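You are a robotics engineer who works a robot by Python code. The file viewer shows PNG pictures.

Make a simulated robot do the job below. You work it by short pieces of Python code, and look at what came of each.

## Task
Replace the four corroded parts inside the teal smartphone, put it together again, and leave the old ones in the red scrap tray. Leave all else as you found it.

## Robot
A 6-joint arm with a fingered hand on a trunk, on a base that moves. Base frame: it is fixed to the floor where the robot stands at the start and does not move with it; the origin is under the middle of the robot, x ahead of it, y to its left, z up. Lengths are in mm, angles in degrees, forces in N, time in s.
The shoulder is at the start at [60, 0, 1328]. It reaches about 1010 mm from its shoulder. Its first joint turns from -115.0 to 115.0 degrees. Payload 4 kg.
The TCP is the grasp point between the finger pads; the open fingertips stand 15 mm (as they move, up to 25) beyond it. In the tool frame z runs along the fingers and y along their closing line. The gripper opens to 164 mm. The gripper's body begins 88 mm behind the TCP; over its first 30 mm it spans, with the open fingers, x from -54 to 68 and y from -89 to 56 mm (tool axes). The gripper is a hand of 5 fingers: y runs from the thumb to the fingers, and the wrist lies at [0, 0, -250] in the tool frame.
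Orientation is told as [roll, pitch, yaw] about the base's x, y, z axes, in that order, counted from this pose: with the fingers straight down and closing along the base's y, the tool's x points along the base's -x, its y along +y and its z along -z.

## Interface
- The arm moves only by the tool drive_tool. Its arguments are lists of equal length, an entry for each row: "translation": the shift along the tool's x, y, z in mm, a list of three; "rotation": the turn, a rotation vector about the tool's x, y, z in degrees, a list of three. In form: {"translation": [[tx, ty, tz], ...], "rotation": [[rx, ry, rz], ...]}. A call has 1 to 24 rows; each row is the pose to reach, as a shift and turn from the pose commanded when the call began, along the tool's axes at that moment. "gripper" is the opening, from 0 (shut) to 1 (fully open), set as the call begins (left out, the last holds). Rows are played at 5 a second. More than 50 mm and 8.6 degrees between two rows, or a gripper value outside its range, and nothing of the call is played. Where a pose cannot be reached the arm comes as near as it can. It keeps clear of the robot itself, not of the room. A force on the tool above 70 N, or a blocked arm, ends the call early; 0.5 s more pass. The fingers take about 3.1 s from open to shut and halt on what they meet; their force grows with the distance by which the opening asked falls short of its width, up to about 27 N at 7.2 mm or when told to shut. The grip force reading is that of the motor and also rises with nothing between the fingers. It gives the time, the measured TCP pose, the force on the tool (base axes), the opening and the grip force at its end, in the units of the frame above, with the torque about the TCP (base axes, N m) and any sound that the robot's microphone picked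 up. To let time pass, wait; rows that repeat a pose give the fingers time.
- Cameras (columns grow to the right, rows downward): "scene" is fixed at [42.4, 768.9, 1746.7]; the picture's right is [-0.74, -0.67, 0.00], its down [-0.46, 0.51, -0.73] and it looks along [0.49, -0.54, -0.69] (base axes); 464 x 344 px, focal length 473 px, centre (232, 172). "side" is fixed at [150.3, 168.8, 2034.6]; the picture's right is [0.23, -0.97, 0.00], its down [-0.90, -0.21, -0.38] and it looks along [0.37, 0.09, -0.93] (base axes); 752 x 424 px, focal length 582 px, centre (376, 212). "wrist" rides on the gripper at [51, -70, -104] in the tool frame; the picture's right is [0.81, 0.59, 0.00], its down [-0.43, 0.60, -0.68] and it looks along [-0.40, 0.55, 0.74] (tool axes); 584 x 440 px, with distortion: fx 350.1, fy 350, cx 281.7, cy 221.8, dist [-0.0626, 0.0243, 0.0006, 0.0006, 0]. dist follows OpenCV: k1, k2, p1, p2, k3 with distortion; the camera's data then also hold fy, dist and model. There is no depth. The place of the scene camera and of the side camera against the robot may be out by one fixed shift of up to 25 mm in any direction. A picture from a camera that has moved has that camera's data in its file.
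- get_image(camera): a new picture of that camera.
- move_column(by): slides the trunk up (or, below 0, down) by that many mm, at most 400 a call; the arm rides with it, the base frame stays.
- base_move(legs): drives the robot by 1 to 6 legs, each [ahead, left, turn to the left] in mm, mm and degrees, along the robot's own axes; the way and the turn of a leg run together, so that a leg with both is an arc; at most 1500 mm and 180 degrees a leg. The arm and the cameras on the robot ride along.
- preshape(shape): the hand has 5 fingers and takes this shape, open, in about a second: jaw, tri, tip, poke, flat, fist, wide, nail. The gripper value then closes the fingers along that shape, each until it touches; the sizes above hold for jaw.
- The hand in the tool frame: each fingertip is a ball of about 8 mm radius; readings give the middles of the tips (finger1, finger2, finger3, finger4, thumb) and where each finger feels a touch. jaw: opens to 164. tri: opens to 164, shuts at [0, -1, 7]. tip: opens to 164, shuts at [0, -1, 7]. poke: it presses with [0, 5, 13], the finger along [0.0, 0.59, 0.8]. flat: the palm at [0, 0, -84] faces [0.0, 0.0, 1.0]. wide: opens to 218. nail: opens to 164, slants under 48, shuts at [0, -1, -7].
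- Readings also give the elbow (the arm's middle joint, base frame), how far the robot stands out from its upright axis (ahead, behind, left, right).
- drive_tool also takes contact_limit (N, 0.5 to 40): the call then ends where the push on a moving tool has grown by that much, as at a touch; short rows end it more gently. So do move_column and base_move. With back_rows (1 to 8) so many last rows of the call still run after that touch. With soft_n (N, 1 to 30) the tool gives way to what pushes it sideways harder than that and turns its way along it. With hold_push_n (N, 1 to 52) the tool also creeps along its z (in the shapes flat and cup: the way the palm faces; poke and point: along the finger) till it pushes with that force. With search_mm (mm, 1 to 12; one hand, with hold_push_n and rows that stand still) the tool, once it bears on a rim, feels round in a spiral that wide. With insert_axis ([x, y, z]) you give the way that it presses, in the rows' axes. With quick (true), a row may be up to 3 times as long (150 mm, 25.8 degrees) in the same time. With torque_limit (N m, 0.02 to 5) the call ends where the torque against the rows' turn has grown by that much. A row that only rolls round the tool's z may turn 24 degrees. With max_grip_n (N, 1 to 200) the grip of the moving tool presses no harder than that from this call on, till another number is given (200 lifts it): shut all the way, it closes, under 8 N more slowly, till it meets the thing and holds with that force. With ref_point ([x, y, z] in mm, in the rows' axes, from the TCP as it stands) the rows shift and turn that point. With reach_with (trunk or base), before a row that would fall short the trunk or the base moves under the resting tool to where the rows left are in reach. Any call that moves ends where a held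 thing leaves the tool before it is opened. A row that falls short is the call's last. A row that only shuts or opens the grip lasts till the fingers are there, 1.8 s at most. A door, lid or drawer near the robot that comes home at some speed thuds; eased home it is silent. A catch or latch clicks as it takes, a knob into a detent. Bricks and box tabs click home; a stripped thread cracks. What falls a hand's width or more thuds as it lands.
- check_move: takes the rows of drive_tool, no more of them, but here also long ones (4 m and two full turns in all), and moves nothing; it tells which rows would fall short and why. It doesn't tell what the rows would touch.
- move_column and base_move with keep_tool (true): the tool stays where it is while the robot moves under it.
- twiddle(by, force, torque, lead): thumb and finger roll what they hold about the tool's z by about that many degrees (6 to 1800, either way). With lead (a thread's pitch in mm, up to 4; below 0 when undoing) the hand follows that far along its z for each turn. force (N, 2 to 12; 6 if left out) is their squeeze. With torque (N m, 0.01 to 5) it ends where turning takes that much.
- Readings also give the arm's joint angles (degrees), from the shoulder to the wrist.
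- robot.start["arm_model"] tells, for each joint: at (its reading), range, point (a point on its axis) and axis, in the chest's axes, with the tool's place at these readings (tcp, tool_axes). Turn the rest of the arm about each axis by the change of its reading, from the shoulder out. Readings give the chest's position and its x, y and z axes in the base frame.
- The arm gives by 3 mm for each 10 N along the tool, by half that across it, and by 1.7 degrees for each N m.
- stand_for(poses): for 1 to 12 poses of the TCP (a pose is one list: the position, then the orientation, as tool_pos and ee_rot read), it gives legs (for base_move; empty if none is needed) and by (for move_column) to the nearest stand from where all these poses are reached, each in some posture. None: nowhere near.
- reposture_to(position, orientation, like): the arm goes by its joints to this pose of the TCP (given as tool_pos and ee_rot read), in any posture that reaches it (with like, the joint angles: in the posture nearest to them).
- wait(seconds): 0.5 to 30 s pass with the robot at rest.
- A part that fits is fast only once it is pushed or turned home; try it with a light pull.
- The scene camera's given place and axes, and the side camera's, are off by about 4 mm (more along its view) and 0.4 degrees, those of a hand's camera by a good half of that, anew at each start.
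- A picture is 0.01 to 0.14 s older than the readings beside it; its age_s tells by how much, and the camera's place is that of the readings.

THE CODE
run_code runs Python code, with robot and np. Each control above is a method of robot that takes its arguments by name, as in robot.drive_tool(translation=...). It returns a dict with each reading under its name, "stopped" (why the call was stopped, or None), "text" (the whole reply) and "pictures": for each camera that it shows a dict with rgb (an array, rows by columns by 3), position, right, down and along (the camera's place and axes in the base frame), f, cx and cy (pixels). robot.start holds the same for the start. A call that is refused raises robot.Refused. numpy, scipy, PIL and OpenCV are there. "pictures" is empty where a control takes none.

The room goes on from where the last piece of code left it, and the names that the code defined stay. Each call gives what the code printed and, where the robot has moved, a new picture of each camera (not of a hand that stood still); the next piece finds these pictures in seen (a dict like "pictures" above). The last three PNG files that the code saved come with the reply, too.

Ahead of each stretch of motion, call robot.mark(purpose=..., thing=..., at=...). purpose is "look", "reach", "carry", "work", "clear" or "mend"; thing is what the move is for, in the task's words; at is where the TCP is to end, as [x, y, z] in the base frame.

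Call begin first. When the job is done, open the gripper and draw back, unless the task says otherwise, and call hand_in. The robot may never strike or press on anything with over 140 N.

Request:
begin()

```text
The code runs in /workdir/runs/start0.
time: 0.0
tool_pos: [461.2, -205.9, 1024.9]
ee_rot: [0.0, 0.1, -0.1]
force: [0.1, -0.1, -0.6]
moment: [-0.01, 0.02, -0.02]
width: 164.1
grasp_force: 0.0
shape: jaw
fingertips: [[85.6, -28.6, 7.3], [52.9, 72.9, 6.8], [-53.7, 72.8, 7.3], [-85.2, -28.1, 7.2], [0.2, -90.3, 6.7]]
joint angles: [27.3, 31.2, 0.0, 119.5, 0.0, 29.4, -117.3]
elbow: [252.8, -97.8, 1609.2]
trunk travel left (down, up): [-856.0, 134.0]
robot x, y, heading: [1.1, 5.0, 0.2]
stands out: [556.0, 308.0, 308.0, 308.0]
chest position: [1.8, 0.1, 1327.2]
chest axes: [[1.0, 0.0, -0.0013], [0.0, 1.0, 0.0], [0.0013, 0.0, 1.0]]
at 0 s; pictures: scene, wrist, side
```

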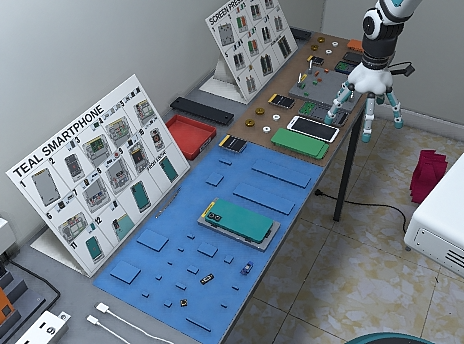

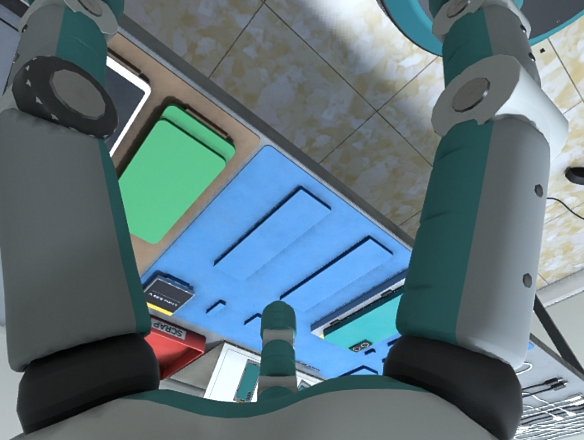

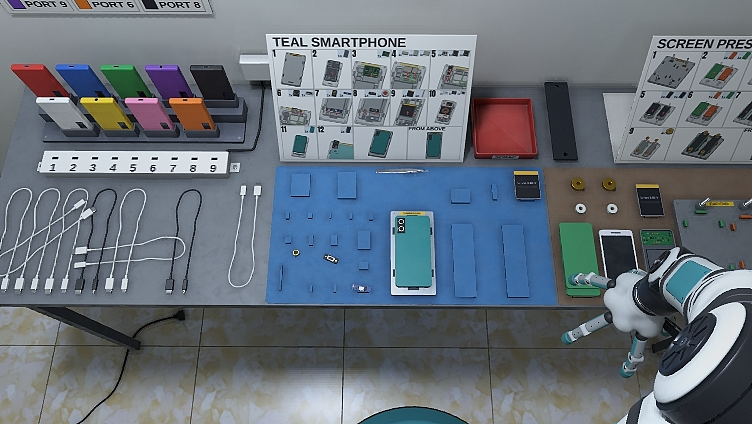

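```python
from PIL import Image
import cv2, json
print(robot.start.keys())
for k,v in robot.start.items():
    if k not in('pictures','text'): print(k,v)
for c,p in robot.start['pictures'].items():
    print(c,{k:v for k,v in p.items() if k!='rgb'})
def crop(img,box,s,name):
    im=Image.fromarray(img).crop(box); im=im.resize((int(im.width*s),int(im.height*s)),Image.LANCZOS); im.save(name)
P=robot.start['pictures']
crop(P['side']['rgb'],(260,25,490,170),6,'a.png')
crop(P['side']['rgb'],(260,155,560,310),5,'b.png')
crop(P['scene']['rgb'],(0,65,200,285),6,'c.png')
```

```text
dict_keys(['stopped', 'text', 'time', 'tool_pos', 'ee_rot', 'force', 'moment', 'width', 'grasp_force', 'shape', 'fingertips', 'joint angles', 'elbow', 'trunk travel left (down, up)', 'robot x, y, heading', 'stands out', 'chest position', 'chest axes', 'pictures', 'arm_model'])
stopped None
time 0.0
tool_pos [461.2, -205.9, 1024.9]
ee_rot [0.0, 0.1, -0.1]
force [0.1, -0.1, -0.6]
moment [-0.01, 0.02, -0.02]
width 164.1
grasp_force 0.0
shape jaw
fingertips [[85.6, -28.6, 7.3], [52.9, 72.9, 6.8], [-53.7, 72.8, 7.3], [-85.2, -28.1, 7.2], [0.2, -90.3, 6.7]]
joint angles [27.3, 31.2, 0.0, 119.5, 0.0, 29.4, -117.3]
elbow [252.8, -97.8, 1609.2]
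trunk travel left (down, up) [-856.0, 134.0]
robot x, y, heading [1.1, 5.0, 0.2]
stands out [556.0, 308.0, 308.0, 308.0]
chest position [1.8, 0.1, 1327.2]
chest axes [[1.0, 0.0, -0.0013], [0.0, 1.0, 0.0], [0.0013, 0.0, 1.0]]
arm_model {'at': [27.3, 31.18, 0.0, 119.45, 0.0, 29.35, -117.31], 'range': [[-112.0, 112.0], [-18.0, 155.0], [0.0, 0.0], [2.0, 147.0], [-164.0, 164.0], [-81.0, 81.0], [-172.0, 172.0]], 'point': [[58.4, -0.1, -99.6], [58.3, -0.1, 0.4], [106.9, -25.2, 91.0], [249.9, -99.1, 282.3], [336.5, -143.8, 188.7], [456.6, -205.6, -50.7], [456.7, -205.6, -120.7]], 'axis': [[0.0013, 0.0, -1.0], [0.4587, 0.8886, 0.0006], [0.0, 0.0, 0.0], [0.4587, 0.8886, 0.0006], [0.4368, -0.2249, -0.871], [0.4587, 0.8886, 0.0006], [0.0015, -0.0001, -1.0]], 'slides': [False, False, False, False, False, False, False], 'tcp': [457.0, -205.6, -300.7], 'tool_axes': [[-1.0, -0.0001, -0.0015], [-0.0001, 1.0, -0.0001], [0.0015, -0.0001, -1.0]]}
scene {'position': array([  42.4,  768.9, 1746.7]), 'right': array([-0.7402, -0.6724,  0.    ]), 'down': array([-0.4629,  0.5095, -0.7254]), 'along': array([ 0.4877, -0.5369, -0.6884]), 'f': 472.6, 'cx': 232.0, 'cy': 172.0, 'age_s': 0.027}
wrist {'position': array([ 409.7, -275.3, 1129.8]), 'right': array([-0.8095,  0.5872,  0.0018]), 'down': array([0.4335, 0.5955, 0.6764]), 'along': array([ 0.3961,  0.5483, -0.7366]), 'f': 350.1, 'cx': 281.7, 'cy': 221.8, 'fy': 350.0, 'dist': array([-0.0626,  0.0243,  0.0006,  0.0006,  0.    ]), 'model': 'radial', 'age_s': 0.056}
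side {'position': array([ 150.3,  168.8, 2034.6]), 'right': array([ 0.2303, -0.9731,  0.    ]), 'down': array([-0.9011, -0.2133, -0.3774]), 'along': array([ 0.3672,  0.0869, -0.9261]), 'f': 582.5, 'cx': 376.0, 'cy': 212.0, 'age_s': 0.052}
at 0 s; pictures: a.png, b.png, c.png
```

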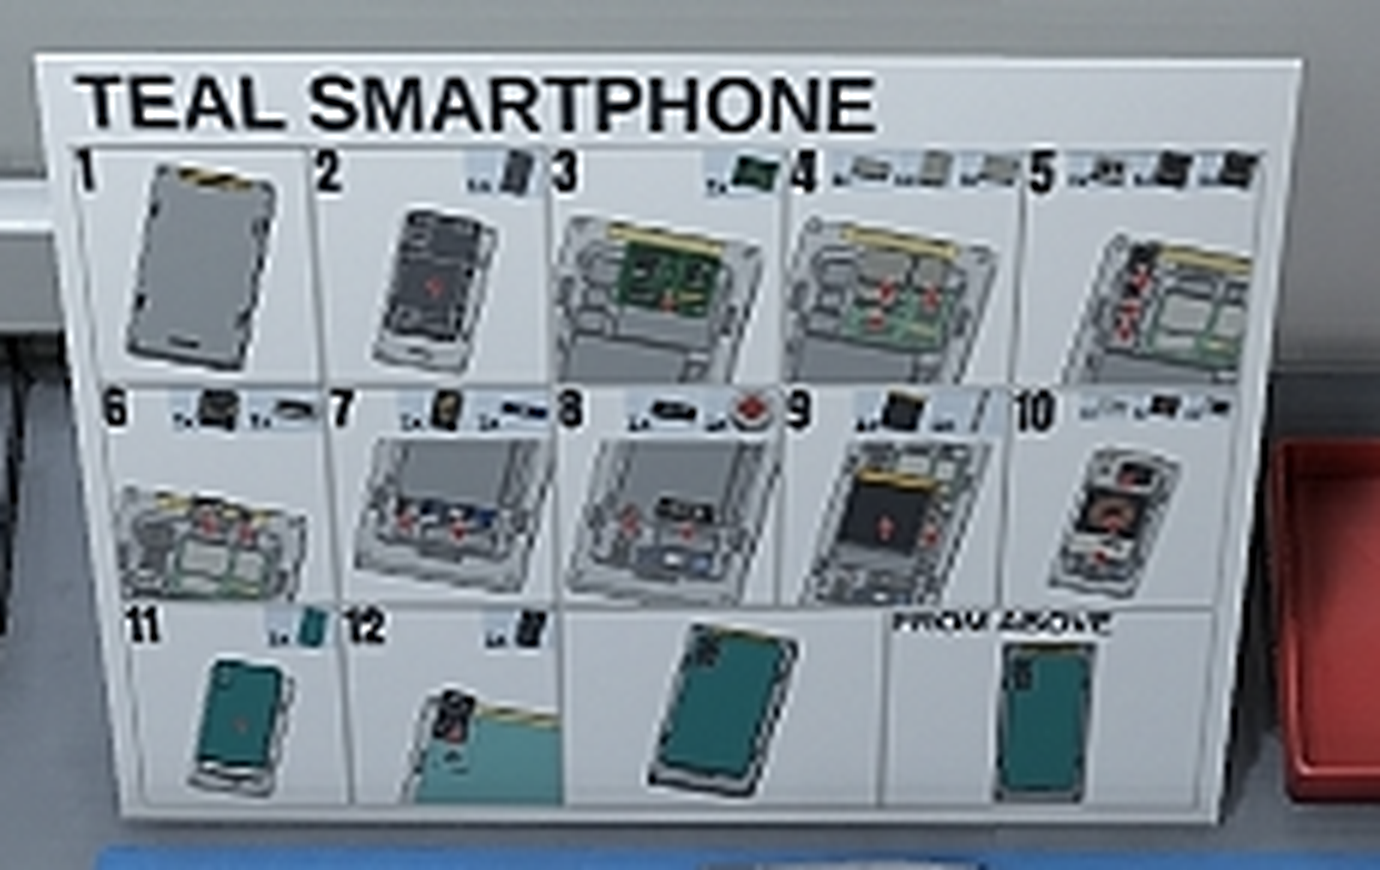

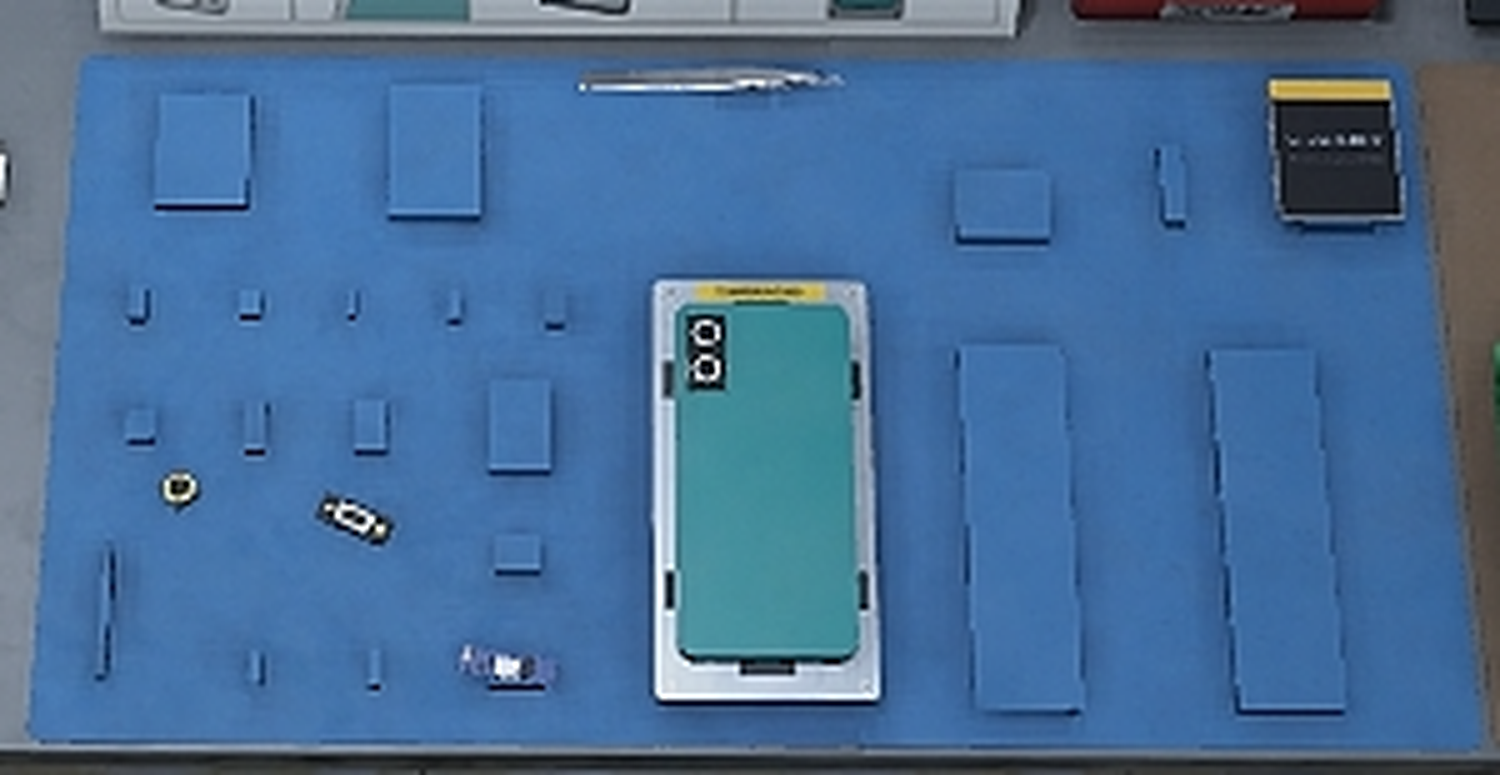

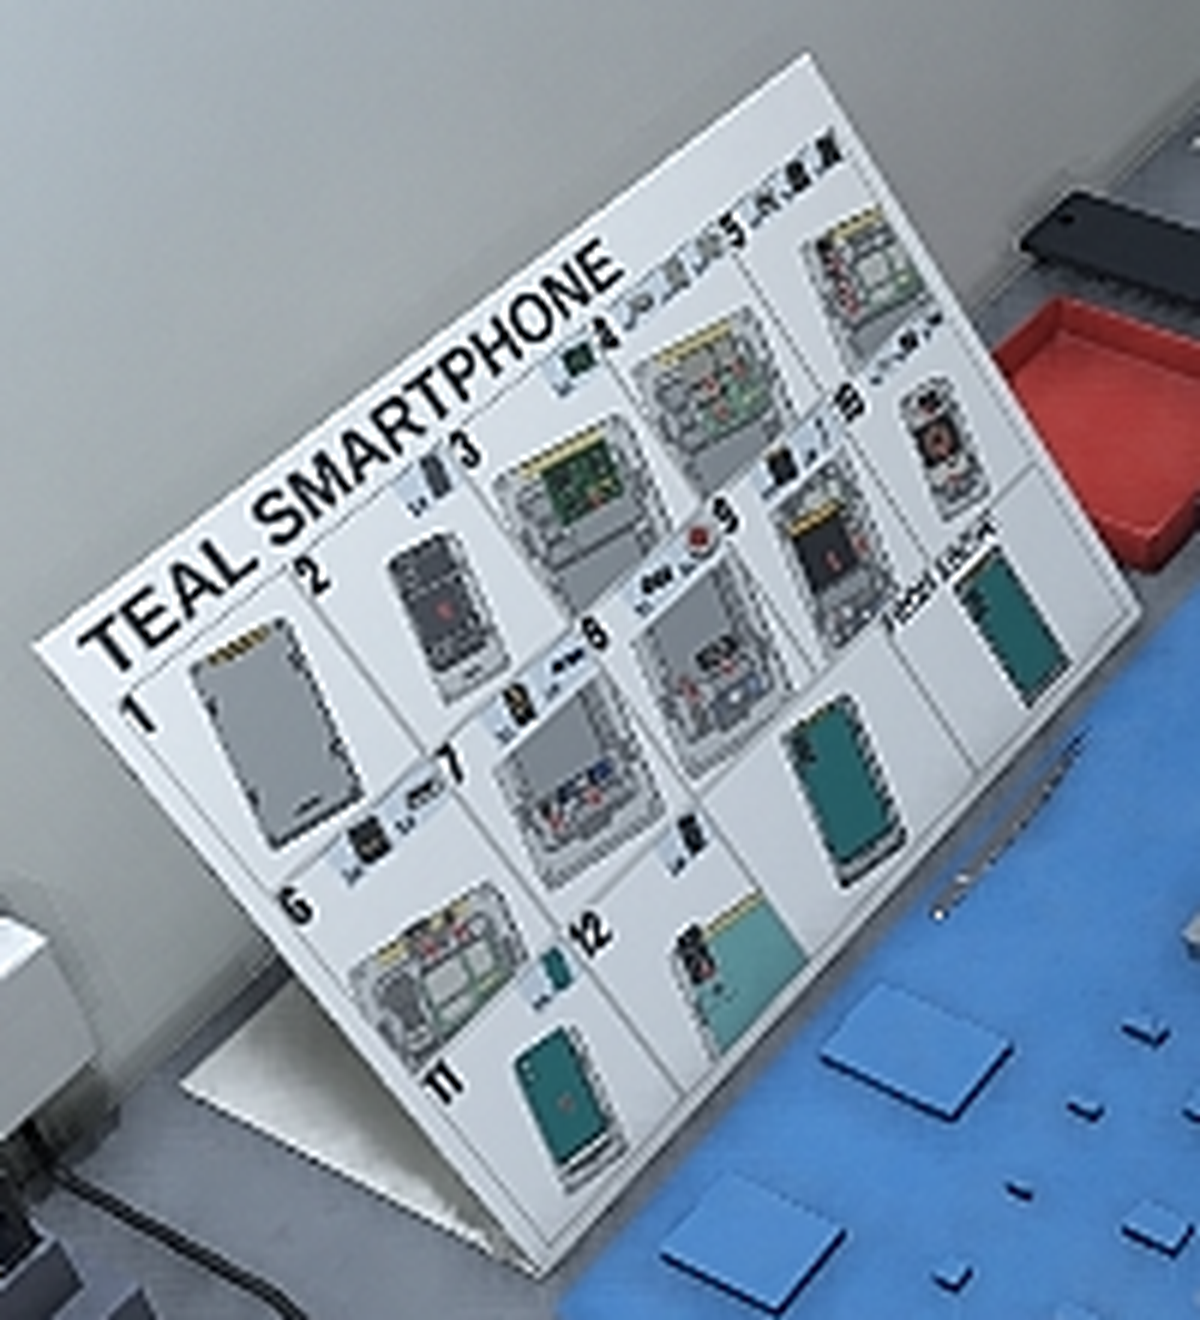

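```python
crop(P['scene']['rgb'],(90,110,330,344),5,'a.png')
crop(P['wrist']['rgb'],(130,130,430,410),4,'b.png')
crop(P['side']['rgb'],(440,70,600,220),7,'c.png')
```

```text
at 0 s; pictures: a.png, b.png, c.png
```

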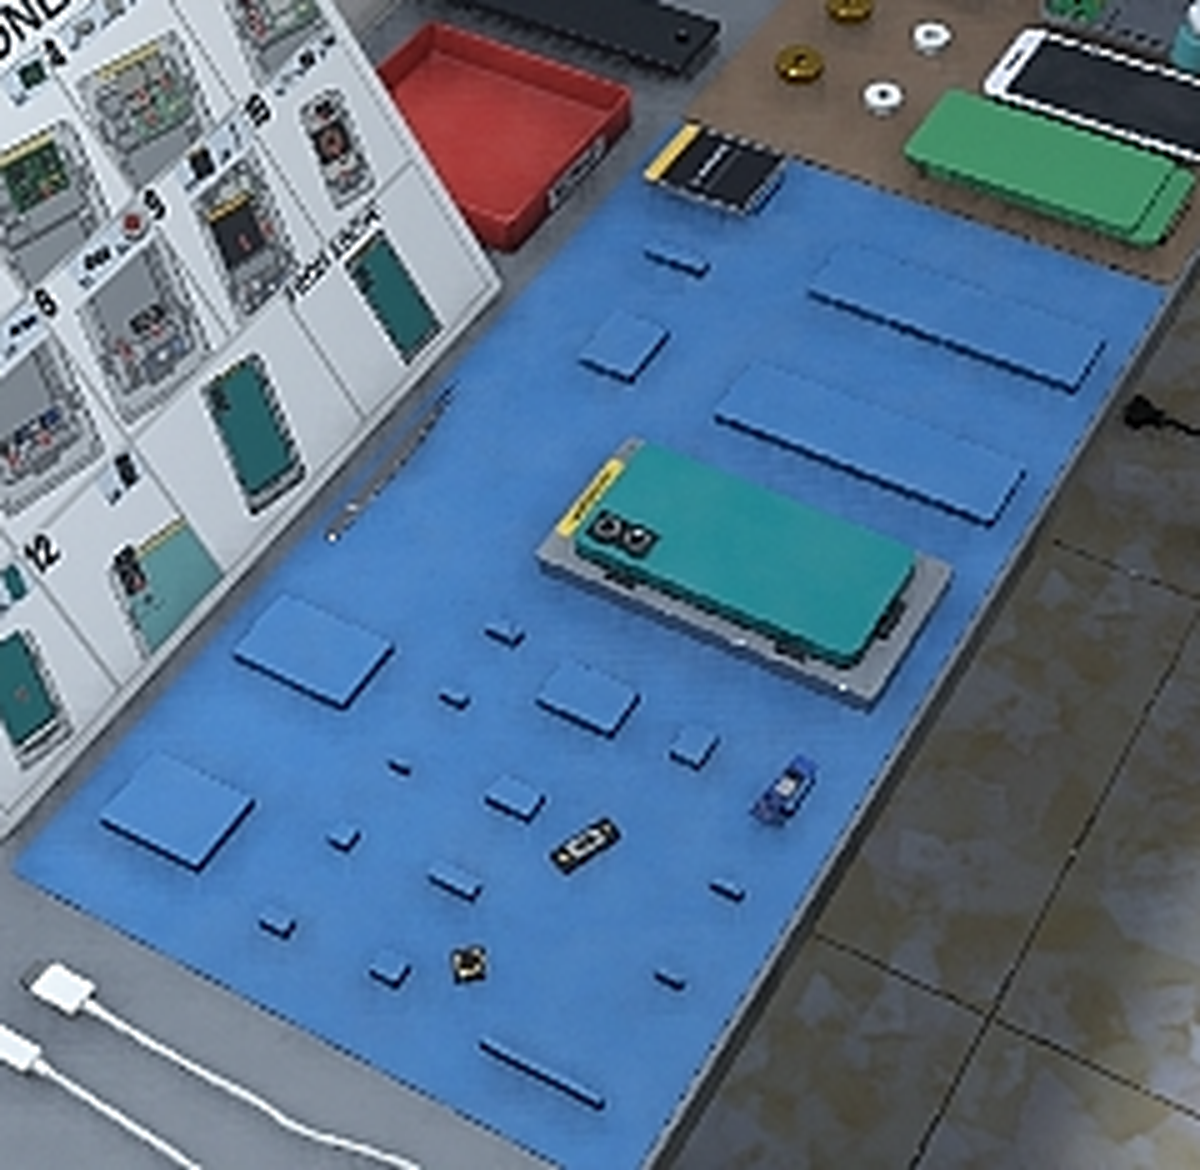

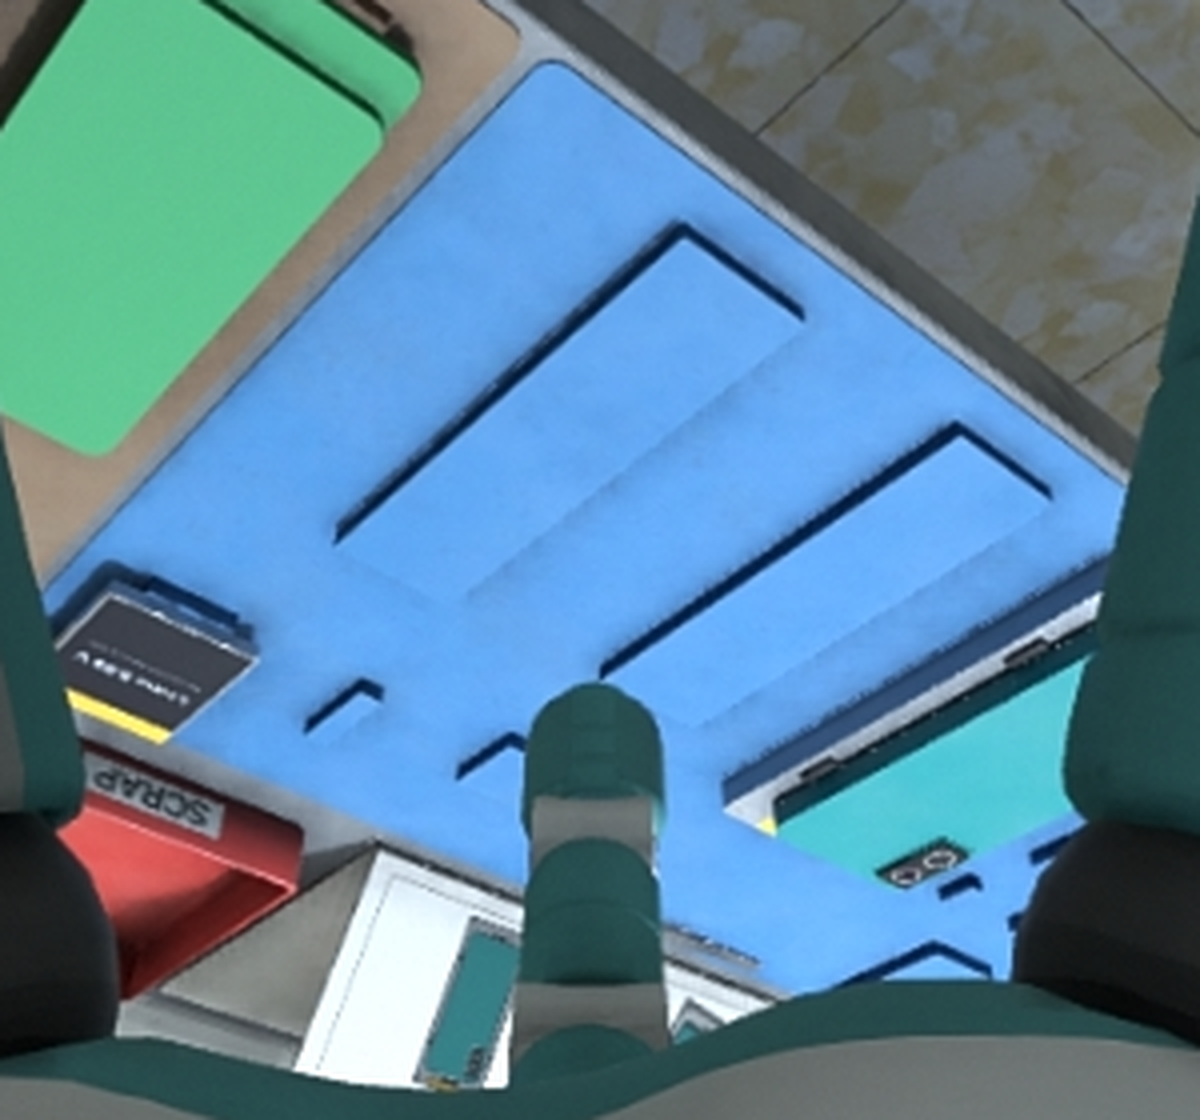

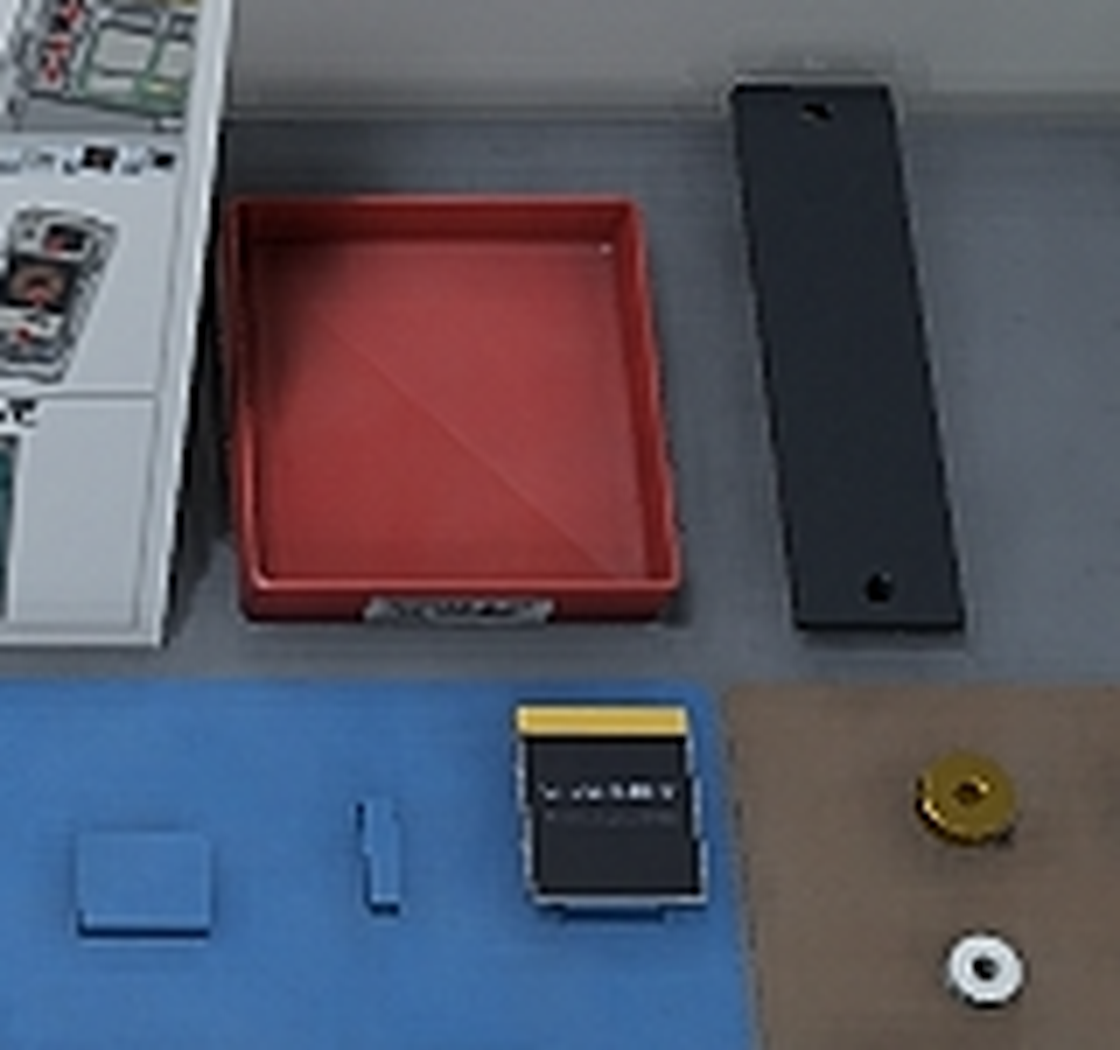

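```python
from scipy.spatial.transform import Rotation as Rot
np.set_printoptions(precision=2,suppress=True,linewidth=160)
def ray(c,u,v):
    if 'dist' in c and c.get('dist') is not None:
        K=np.array([[c['f'],0,c['cx']],[0,c.get('fy',c['f']),c['cy']],[0,0,1]])
        x,y=cv2.undistortPoints(np.array([[[u,v]]],float),K,np.array(c['dist'],float))[0,0]
    else: x,y=(u-c['cx'])/c['f'],(v-c['cy'])/c['f']
    d=np.array(c['along'])+x*np.array(c['right'])+y*np.array(c['down'])
    return np.array(c['position'],float),d/np.linalg.norm(d)
def proj(c,p):
    p=np.atleast_2d(np.array(p,float))-c['position']
    z=p@c['along']; x=p@c['right']/z; y=p@c['down']/z
    if c.get('dist') is not None:
        k1,k2,p1,p2,k3=c['dist']; r2=x*x+y*y; f=1+k1*r2+k2*r2*r2
        x,y=x*f+2*p1*x*y+p2*(r2+2*x*x),y*f+p1*(r2+2*y*y)+2*p2*x*y
    return np.stack([c['cx']+c['f']*x,c['cy']+c.get('fy',c['f'])*y],-1)
def tri(*rs):
    A=np.zeros((3,3));b=np.zeros(3)
    for o,d in rs:
        M=np.eye(3)-np.outer(d,d);A+=M;b+=M@o
    p=np.linalg.solve(A,b)
    return p,[round(float(np.linalg.norm(np.cross(p-o,d))),2) for o,d in rs]
def onz(c,u,v,z):
    o,d=ray(c,u,v); return o+d*(z-o[2])/d[2]
S=lambda u,v:(260+u/5,155+v/5)
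C=lambda u,v:(90+u/5,110+v/5)
W=lambda u,v:(130+u/4,130+v/4)
pts={'jigFL':(S(652,280),C(537,553),None),'jigNL':(S(655,700),C(873,700),None),'jigNR':(S(880,698),C(951,568),None),'jigFR':(S(866,280),C(632,438),W(724,808)),
'pad1NL':(S(975,710),C(992,518),W(1050,497)),'pad2NL':(S(1237,710),C(1076,385),W(803,318)),'pad2NR':(S(1347,710),C(1105,338),W(684,238)),'pad2FR':(S(1315,350),C(845,248),W(336,543)),
'batFL':(S(1270,80),C(646,176),W(163,742)),'batNL':(S(1284,216),C(745,208),W(258,658)),
'motor':(S(180,487),C(468,962),None),'spk':(S(355,518),C(586,843),None),'lens1':(S(706,332),C(608,526),W(905,876)),'lens2':(S(706,368),C(637,539),W(939,860)),
'cardTL':((260+36/6,25+56/6),(33/6,65+647/6),None),'cardTR':((260+1302/6,25+60/6),(808/6,65+54/6),None),'cardBL':((260+120/6,25+815/6),(540/6,65+1275/6),None),'cardBR':((260+1217/6,25+820/6),(1140/6,65+610/6),None)}
for k,(a,b,w) in pts.items():
    ra,rb=ray(P['side'],*a),ray(P['scene'],*b)
    print(k,*tri(ra,rb), *(tri(ra,ray(P['wrist'],*w))+tri(rb,ray(P['wrist'],*w)) if w else ()))
```

```text
jigFL [633.38 250.08 836.96] [1.46, 1.46]
jigNL [448.7  207.03 836.95] [0.73, 0.73]
jigNR [472.52 115.34 834.29] [0.21, 0.21]
jigFR [656.36 157.37 832.87] [2.08, 2.08] [660.01 156.71 841.87] [5.09, 5.09] [659.32 157.33 838.42] [7.51, 7.51]
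pad1NL [476.64  75.71 835.56] [0.12, 0.12] [483.68  75.17 830.07] [5.47, 5.47] [483.85  72.11 831.94] [4.88, 4.88]
pad2NL [501.59 -31.34 835.6 ] [0.23, 0.23] [510.25 -33.34 826.9 ] [5.64, 5.64] [509.6  -37.21 830.44] [5.09, 5.09]
pad2NR [514.15 -77.43 829.66] [0.09, 0.09] [520.42 -78.37 829.56] [5.91, 5.91] [520.68 -79.51 829.29] [5.75, 5.75]
pad2FR [674.67 -43.28 823.17] [0.88, 0.88] [676.93 -44.23 834.88] [6.52, 6.52] [679.19 -43.37 829.19] [8.01, 8.01]
batFL [796.65  -3.18 834.07] [1.12, 1.12] [798.97  -5.67 843.97] [6.86, 6.86] [801.46  -5.67 839.02] [8.14, 8.14]
batNL [729.94 -18.24 837.46] [0.18, 0.18] [734.11 -21.1  842.4 ] [6.6, 6.6] [736.47 -21.71 839.13] [6.51, 6.51]
motor [495.75 429.58 825.24] [1.36, 1.36]
spk [499.43 351.55 826.71] [1.16, 1.16]
lens1 [610.2  221.08 850.31] [0.78, 0.78] [614.73 219.85 857.71] [6.3, 6.3] [615.21 220.86 854.77] [7.35, 7.35]
lens2 [593.73 217.45 850.15] [0.93, 0.93] [598.23 216.45 857.64] [6.06, 6.06] [598.44 217.49 854.75] [7.28, 7.28]
cardTL [ 853.12  563.   1082.35] [0.01, 0.01]
cardTR [ 947.43  148.98 1085.04] [0.22, 0.22]
cardBL [703.04 529.03 823.04] [1.36, 1.36]
cardBR [798.93 115.04 825.66] [0.01, 0.01]
at 0 s; pictures: none, as the robot has not moved
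```

```python
TH=13.3
def A2B(p):
    c,s=np.cos(np.radians(TH)),np.sin(np.radians(TH)); p=np.array(p,float)
    return np.stack([c*p[...,0]-s*p[...,1],s*p[...,0]+c*p[...,1],p[...,2]],-1)
def B2A(p):
    c,s=np.cos(np.radians(TH)),np.sin(np.radians(TH)); p=np.array(p,float)
    return np.stack([c*p[...,0]+s*p[...,1],-s*p[...,0]+c*p[...,1],p[...,2]],-1)
pads={'L1':(155,95,252,205),'L2':(390,85,482,215),'s1':(130,288,148,317),'s2':(240,290,263,315),'s3':(347,290,357,315),'s4':(447,290,463,318),'s5':(545,288,565,323),
'm1':(127,410,156,440),'m2':(246,400,268,450),'m3':(355,400,388,450),'m4':(489,380,551,468),'m5':(496,536,541,570),'long':(100,543,114,676),'n1':(250,650,263,682),'n2':(368,650,381,686),
'R1':(955,170,1051,238),'R2':(1160,147,1186,222),'big1':(967,346,1073,710),'big2':(1222,350,1331,710),'bat':(1277,80,1398,216),'chg':(462,652,558,683),'phone':(678,305,855,657),'motor':(162,470,198,505),'spk':(320,497,392,540)}
for k,(u0,v0,u1,v1) in pads.items():
    z={'phone':848,'bat':835}.get(k,830)
    p=B2A(onz(P['side'],*S(u0,v0),z));q=B2A(onz(P['side'],*S(u1,v1),z))
    print(k,(p+q)/2,abs(p-q)[:2])
for uv in [(225,200),(640,203),(680,585),(255,585)]:
    print('tray',B2A(onz(P['side'],440+uv[0]/7,70+uv[1]/7,850)))
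for k in ['cardTL','cardTR','cardBL','cardBR']:
    a,b,w=pts[k];print(k,B2A(tri(ray(P['side'],*a),ray(P['scene'],*b))[0]))
poses=[list(A2B(p))+[0,0,y] for p,y in [((580,50,850),13.3),((580,50,850),-76.7),((580,305,835),13.3),((740,-190,840),13.3),((850,-190,850),13.3),((850,-190,920),13.3),((510,150,835),-76.7)]]
print(robot.stand_for(poses=poses))
```

```text
L1 [742.44 301.4  830.  ] [55.1  46.86]
L2 [742.56 195.59 830.  ] [65.12 43.12]
s1 [667.46 326.29 830.  ] [13.91  8.82]
s2 [667.47 276.17 830.  ] [11.99 10.76]
s3 [667.49 231.4  830.  ] [12.    4.81]
s4 [666.78 185.5  830.  ] [13.43  7.35]
s5 [666.08 140.96 830.  ] [16.78  8.97]
m1 [609.67 321.88 830.  ] [13.91 13.5 ]
m2 [609.71 271.3  830.  ] [23.19 10.61]
m3 [609.72 221.15 830.  ] [23.19 15.09]
m4 [610.29 156.17 830.  ] [40.83 27.49]
m5 [551.36 156.28 830.  ] [15.23 19.5 ]
long [526.44 331.88 830.  ] [58.69  9.6 ]
n1 [501.47 266.93 830.  ] [13.91  6.1 ]
n2 [500.62 216.88 830.  ] [15.64  5.93]
R1 [715.56 -61.14 830.  ] [33.54 41.54]
R2 [ 725.24 -138.75  830.  ] [37.2   8.93]
big1 [564.66 -59.8  830.  ] [164.27  36.49]
big2 [ 563.75 -170.56  830.  ] [162.37  32.49]
bat [ 741.38 -213.4   835.  ] [67.88 48.23]
chg [500.84 159.48 830.  ] [13.46 40.82]
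phone [579.89  50.8  848.  ] [158.47  72.05]
motor [580.93 303.53 830.  ] [15.96 16.47]
spk [566.88 226.71 830.  ] [19.44 31.71]
tray [959.96 -99.41 850.  ]
tray [ 958.8 -240.7  850. ]
tray [ 812.31 -239.07  850.  ]
tray [ 812.28 -100.07  850.  ]
cardTL [ 959.76  351.64 1082.35]
cardTR [ 956.29  -72.97 1085.04]
cardBL [805.88 353.11 823.04]
cardBR [803.97 -71.84 825.66]
{'stopped': None, 'text': 'legs: [[225.0, 0.0, 0.0]]\nby: -100.0', 'legs': [[225.0, 0.0, 0.0]], 'by': -100.0, 'pictures': {}}
at 0 s; pictures: scene, wrist, side
```

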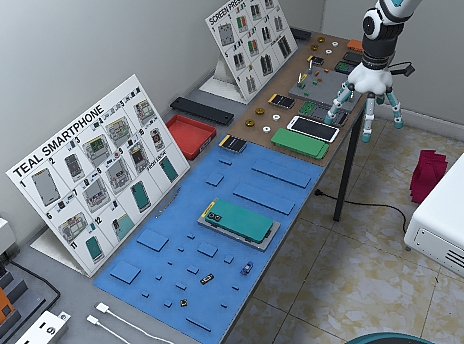

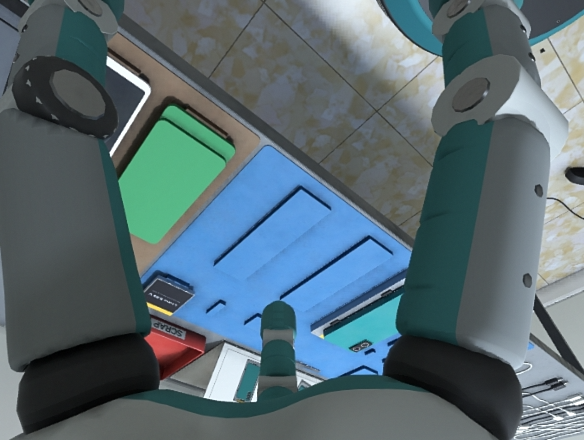

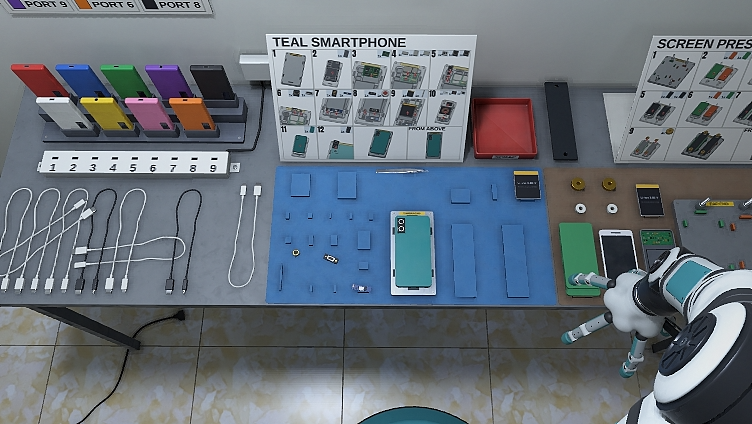

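```python
LOG=[]
def rd(r,full=False):
    global last
    last=r; LOG.append({k:v for k,v in r.items() if k!='pictures'})
    if full: print(r['text'])
    else:
        print('t',r['time'],'A',B2A(r['tool_pos']),'rot',r['ee_rot'],'F',r['force'],'w',r['width'],'g',r['grasp_force'],'stop',r['stopped'], [l for l in r['text'].split('\n') if any(s in l.lower() for s in('sound','touch','click','heard','short'))])
    return r
robot.mark(purpose='reach',thing='teal smartphone',at=[601,-191,1025])
r=rd(robot.base_move(legs=[[140,12,0]]),True)
r=rd(robot.preshape(shape='nail'),True)
```

```text
time: 1.9
tool_pos: [601.5, -192.6, 1024.2]
ee_rot: [0.0, 0.2, 0.0]
force: [0.2, -0.7, -0.1]
moment: [-0.02, -0.02, 0.03]
width: 164.1
grasp_force: 0.0
shape: jaw
fingertips: [[85.6, -28.6, 7.3], [52.9, 72.9, 6.8], [-53.7, 72.8, 7.3], [-85.2, -28.1, 7.2], [0.2, -90.3, 6.7]]
joint angles: [27.3, 31.2, 0.0, 119.4, -0.1, 29.5, -117.2]
elbow: [393.6, -87.8, 1608.1]
trunk travel left (down, up): [-856.0, 134.0]
robot x, y, heading: [142.5, 12.2, 0.3]
stands out: [557.0, 336.0, 308.0, 308.0]
chest position: [142.9, 11.0, 1326.5]
chest axes: [[1.0, 0.0012, -0.0017], [-0.0012, 1.0, 0.0], [0.0017, 0.0, 1.0]]
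time: 2.9
tool_pos: [600.0, -194.0, 1025.5]
ee_rot: [0.0, 0.1, 0.0]
force: [0.0, -0.3, -0.5]
moment: [-0.02, -0.03, 0.0]
width: 164.1
grasp_force: 0.0
shape: nail
fingertips: [[112.3, -36.6, -10.0], [52.9, 72.9, 6.8], [-53.7, 72.8, 7.3], [-112.2, -36.4, -10.2], [0.2, -90.3, 6.7]]
joint angles: [27.3, 31.1, 0.0, 119.5, -0.1, 29.4, -117.3]
elbow: [393.6, -87.8, 1608.1]
trunk travel left (down, up): [-856.0, 134.0]
robot x, y, heading: [142.5, 12.3, 0.3]
stands out: [585.0, 336.0, 308.0, 308.0]
chest position: [142.4, 11.0, 1326.5]
chest axes: [[1.0, 0.0012, -0.0013], [-0.0012, 1.0, 0.0], [0.0013, 0.0, 1.0]]
at 3 s; pictures: scene, wrist, side
```

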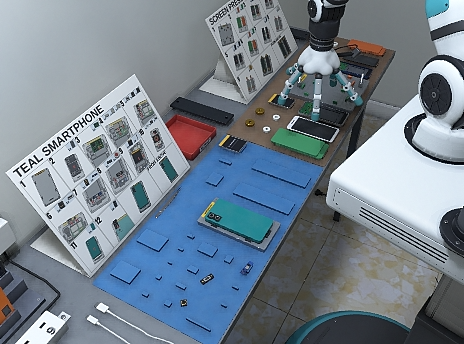

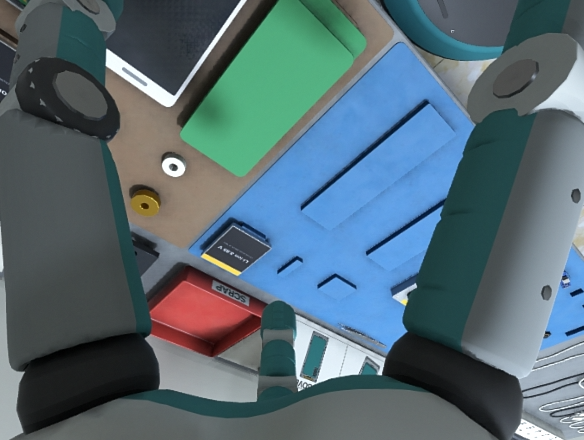

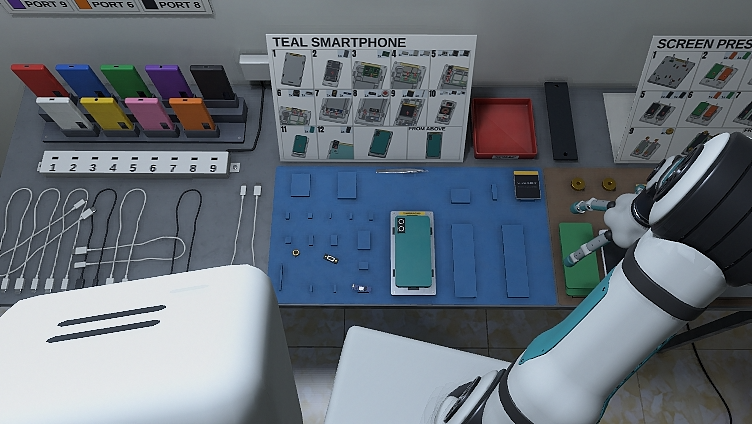

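```python
import pickle
R0=np.diag([-1.,1,-1])
RA=Rot.from_euler('z',TH,degrees=True).as_matrix()
def Rof(e): return Rot.from_euler('xyz',e,degrees=True).as_matrix()@R0
def eof(R): return Rot.from_matrix(R@R0).as_euler('xyz',degrees=True)
def RY(yawA,tilt=(0,0)):
    # tool down, yaw counted from the bench; tilt about bench a,b axes
    return RA@Rot.from_rotvec([tilt[0],tilt[1],0],degrees=True).as_matrix()@Rof([0,0,yawA])
def cur(): return np.array(last['tool_pos'],float),Rof(last['ee_rot'])
def rows_from(p0,R0_,ps,Rs):
    T=[(R0_.T@(p-p0)).tolist() for p in ps]
    Q=[Rot.from_matrix(R0_.T@R).as_rotvec(degrees=True).tolist() for R in Rs]
    return T,Q
def path(p0,Ra,vias,Rb,step=42,rstep=7.5,rspan=(0,1),blend=25,nmin=2,hold=0):
    pts_=np.array([p0]+list(vias),float)
    seg=np.linalg.norm(np.diff(pts_,axis=0),axis=1); L=max(seg.sum(),1e-6)
    dense=[pts_[0]]
    for i in range(1,len(pts_)):
        if i<len(pts_)-1:
            b=min(blend,seg[i-1]*.5,seg[i]*.5)
            a_=pts_[i]+(pts_[i-1]-pts_[i])/max(seg[i-1],1e-9)*b; c_=pts_[i]+(pts_[i+1]-pts_[i])/max(seg[i],1e-9)*b
            for t in np.linspace(0,1,12): dense.append((1-t)**2*a_+2*t*(1-t)*pts_[i]+t*t*c_)
        else: dense.append(pts_[i])
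    dense=np.array(dense); s=np.r_[0,np.cumsum(np.linalg.norm(np.diff(dense,axis=0),axis=1)+1e-9)]; L=s[-1]
    rv=Rot.from_matrix(Rb@Ra.T).as_rotvec()
    for n in range(nmin,200):
        t=np.arange(1,n+1)/n; u=.35*t+.65*(3*t*t-2*t**3)
        ps=np.stack([np.interp(u*L,s,dense[:,k]) for k in range(3)],1)
        w=np.clip((u-rspan[0])/(rspan[1]-rspan[0]),0,1)
        if np.diff(np.r_[0,u]).max()*L<=step and np.diff(np.r_[0,w]).max()*np.degrees(np.linalg.norm(rv))<=rstep: break
    Rs=[Rot.from_rotvec(rv*x).as_matrix()@Ra for x in w]
    return list(ps)+[ps[-1]]*hold,Rs+[Rs[-1]]*hold
def go(viasA,R=None,w=None,check=False,step=42,rstep=8,rspan=(0,1),blend=25,nmin=2,hold=0,**kw):
    p0,Ra=cur()
    if R is None: R=Ra
    vias=A2B(np.atleast_2d(np.array(viasA,float)))
    ps,Rs=path(p0,Ra,vias,R,step,rstep,rspan,blend,nmin,hold)
    if check:
        T,Q=rows_from(p0,Ra,ps,Rs); idx=np.unique(np.linspace(0,len(T)-1,min(24,len(T))).astype(int))
        print(len(T),robot.check_move(translation=[T[i] for i in idx],rotation=[Q[i] for i in idx])['text']);return
    if w is not None: kw['gripper']=float(np.clip(w/164,0,1))
    while ps:
        T,Q=rows_from(p0,Ra,ps[:24],Rs[:24])
        r=rd(robot.drive_tool(translation=T,rotation=Q,**kw))
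        if r['stopped']: break
        p0,Ra=ps[:24][-1],Rs[:24][-1]; ps,Rs=ps[24:],Rs[24:]
    return r
def mark(purpose,thing,atA): robot.mark(purpose=purpose,thing=thing,at=[round(float(x),1) for x in A2B(atA)])
PIC={}
def snap(name,cam='wrist'):
    g=robot.get_image(camera=cam); c=dict(g['pictures'][cam]); c['tool_pos']=last['tool_pos'];c['ee_rot']=last['ee_rot'];c['width']=last['width'];c['tips']=last['fingertips']
    PIC[name]=c; return c
c=snap('w1'); p,R=cur()
CAMP=R.T@(c['position']-p); CAMR=R.T@np.stack([c['right'],c['down'],c['along']],1)
print(CAMP,CAMR)
PIC['w0']=P['wrist']
def look_pose(targetA,dist,R,uv=(282,150)):
    d=R@CAMR@np.array([(uv[0]-281.7)/350,(uv[1]-221.8)/350,1]); d/=np.linalg.norm(d)
    return B2A(A2B(targetA)-d*dist-R@CAMP)
nrm=np.array([-.862,0,.507]); c0=np.array([805,140,824.])
Rl=RY(-54,(0,-22))
for b in (40,230):
    pa=look_pose((882,b,954),270,Rl); print(pa,eof(Rl))
    for t in last['fingertips']:
        q=B2A(A2B(pa)+Rl@np.array(t)); print('  ',q,(q-c0)@nrm)
go([look_pose((882,40,954),270,Rl)],Rl,check=True)
```

```text
[  49.88  -70.1  -103.31] [[ 0.81 -0.43 -0.4 ]
 [ 0.59  0.6   0.55]
 [-0.   -0.68  0.74]]
[ 784.59   40.11 1052.6 ] [ 18.1  -12.72 -42.73]
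   [ 692.19  109.45 1026.05] 199.68308307329272
   [ 812.99  125.75 1056.74] 111.1102922482906
   [ 871.2    39.45 1079.72] 72.58519155449402
   [ 814.61  -72.06 1075.73] 119.34029707891507
   [ 719.26  -12.81 1018.98] 172.7632814741079
[ 784.59  230.11 1052.6 ] [ 18.1  -12.72 -42.73]
   [ 692.19  299.45 1026.05] 199.68308307329264
   [ 812.99  315.75 1056.74] 111.1102922482906
   [ 871.2   229.45 1079.72] 72.58519155449412
   [ 814.61  117.94 1075.73] 119.34029707891507
   [ 719.26  177.19 1018.98] 172.7632814741079
14 every row is in reach
fingertips at the last pose, as now bent (base frame): [[648.0, 267.0, 1027.0], [761.0, 310.0, 1057.0], [837.0, 240.0, 1080.0], [809.0, 119.0, 1076.0], [703.0, 154.0, 1019.0]]
at 3 s; pictures: scene, wrist, side
```

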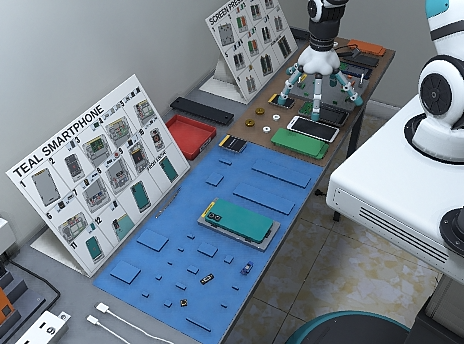

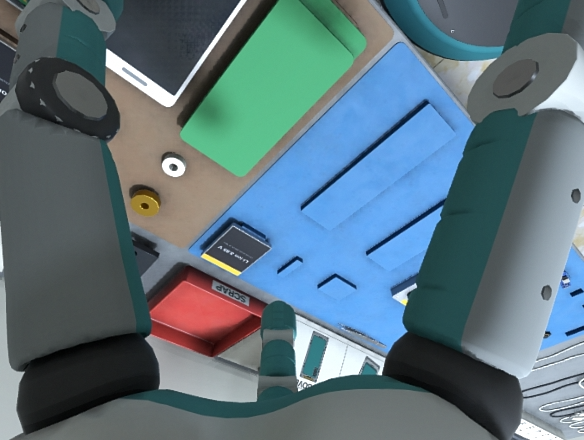

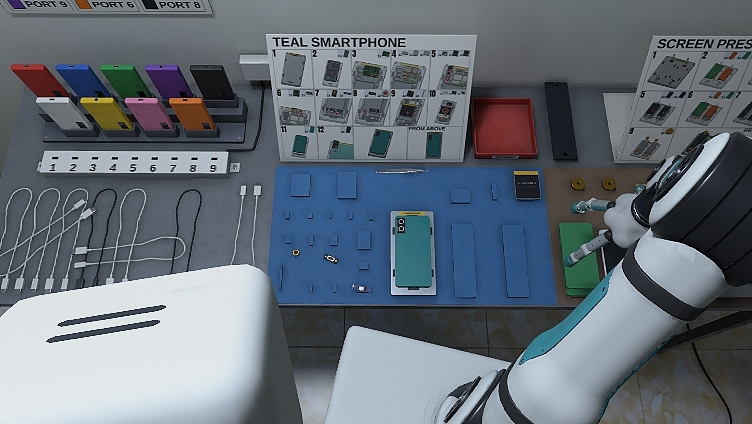

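```python
pa=look_pose((885,55,960),255,Rl)
mark('look','teal smartphone instruction card',pa)
go([(660,-60,1045),pa],Rl,blend=120)
c=snap('card1')
def up(c,box,s,name,rot=0):
    im=Image.fromarray(c['rgb']).crop(box); im=im.resize((int(im.width*s),int(im.height*s)),Image.BICUBIC)
    if rot: im=im.rotate(rot,expand=True)
    im.save(name)
up(c,(110,0,460,340),4,'a.png',180)
p,R=cur();print(R.T@(c['position']-p))
```

```text
t 6.9 A [ 798.43   56.13 1050.5 ] rot [17.8, -12.7, -42.4] F [0.4, 0.3, 0.2] w 163.8 g 0.1 stop None []
[  50.68  -70.37 -103.71]
at 7 s; pictures: scene, wrist, side, a.png
```

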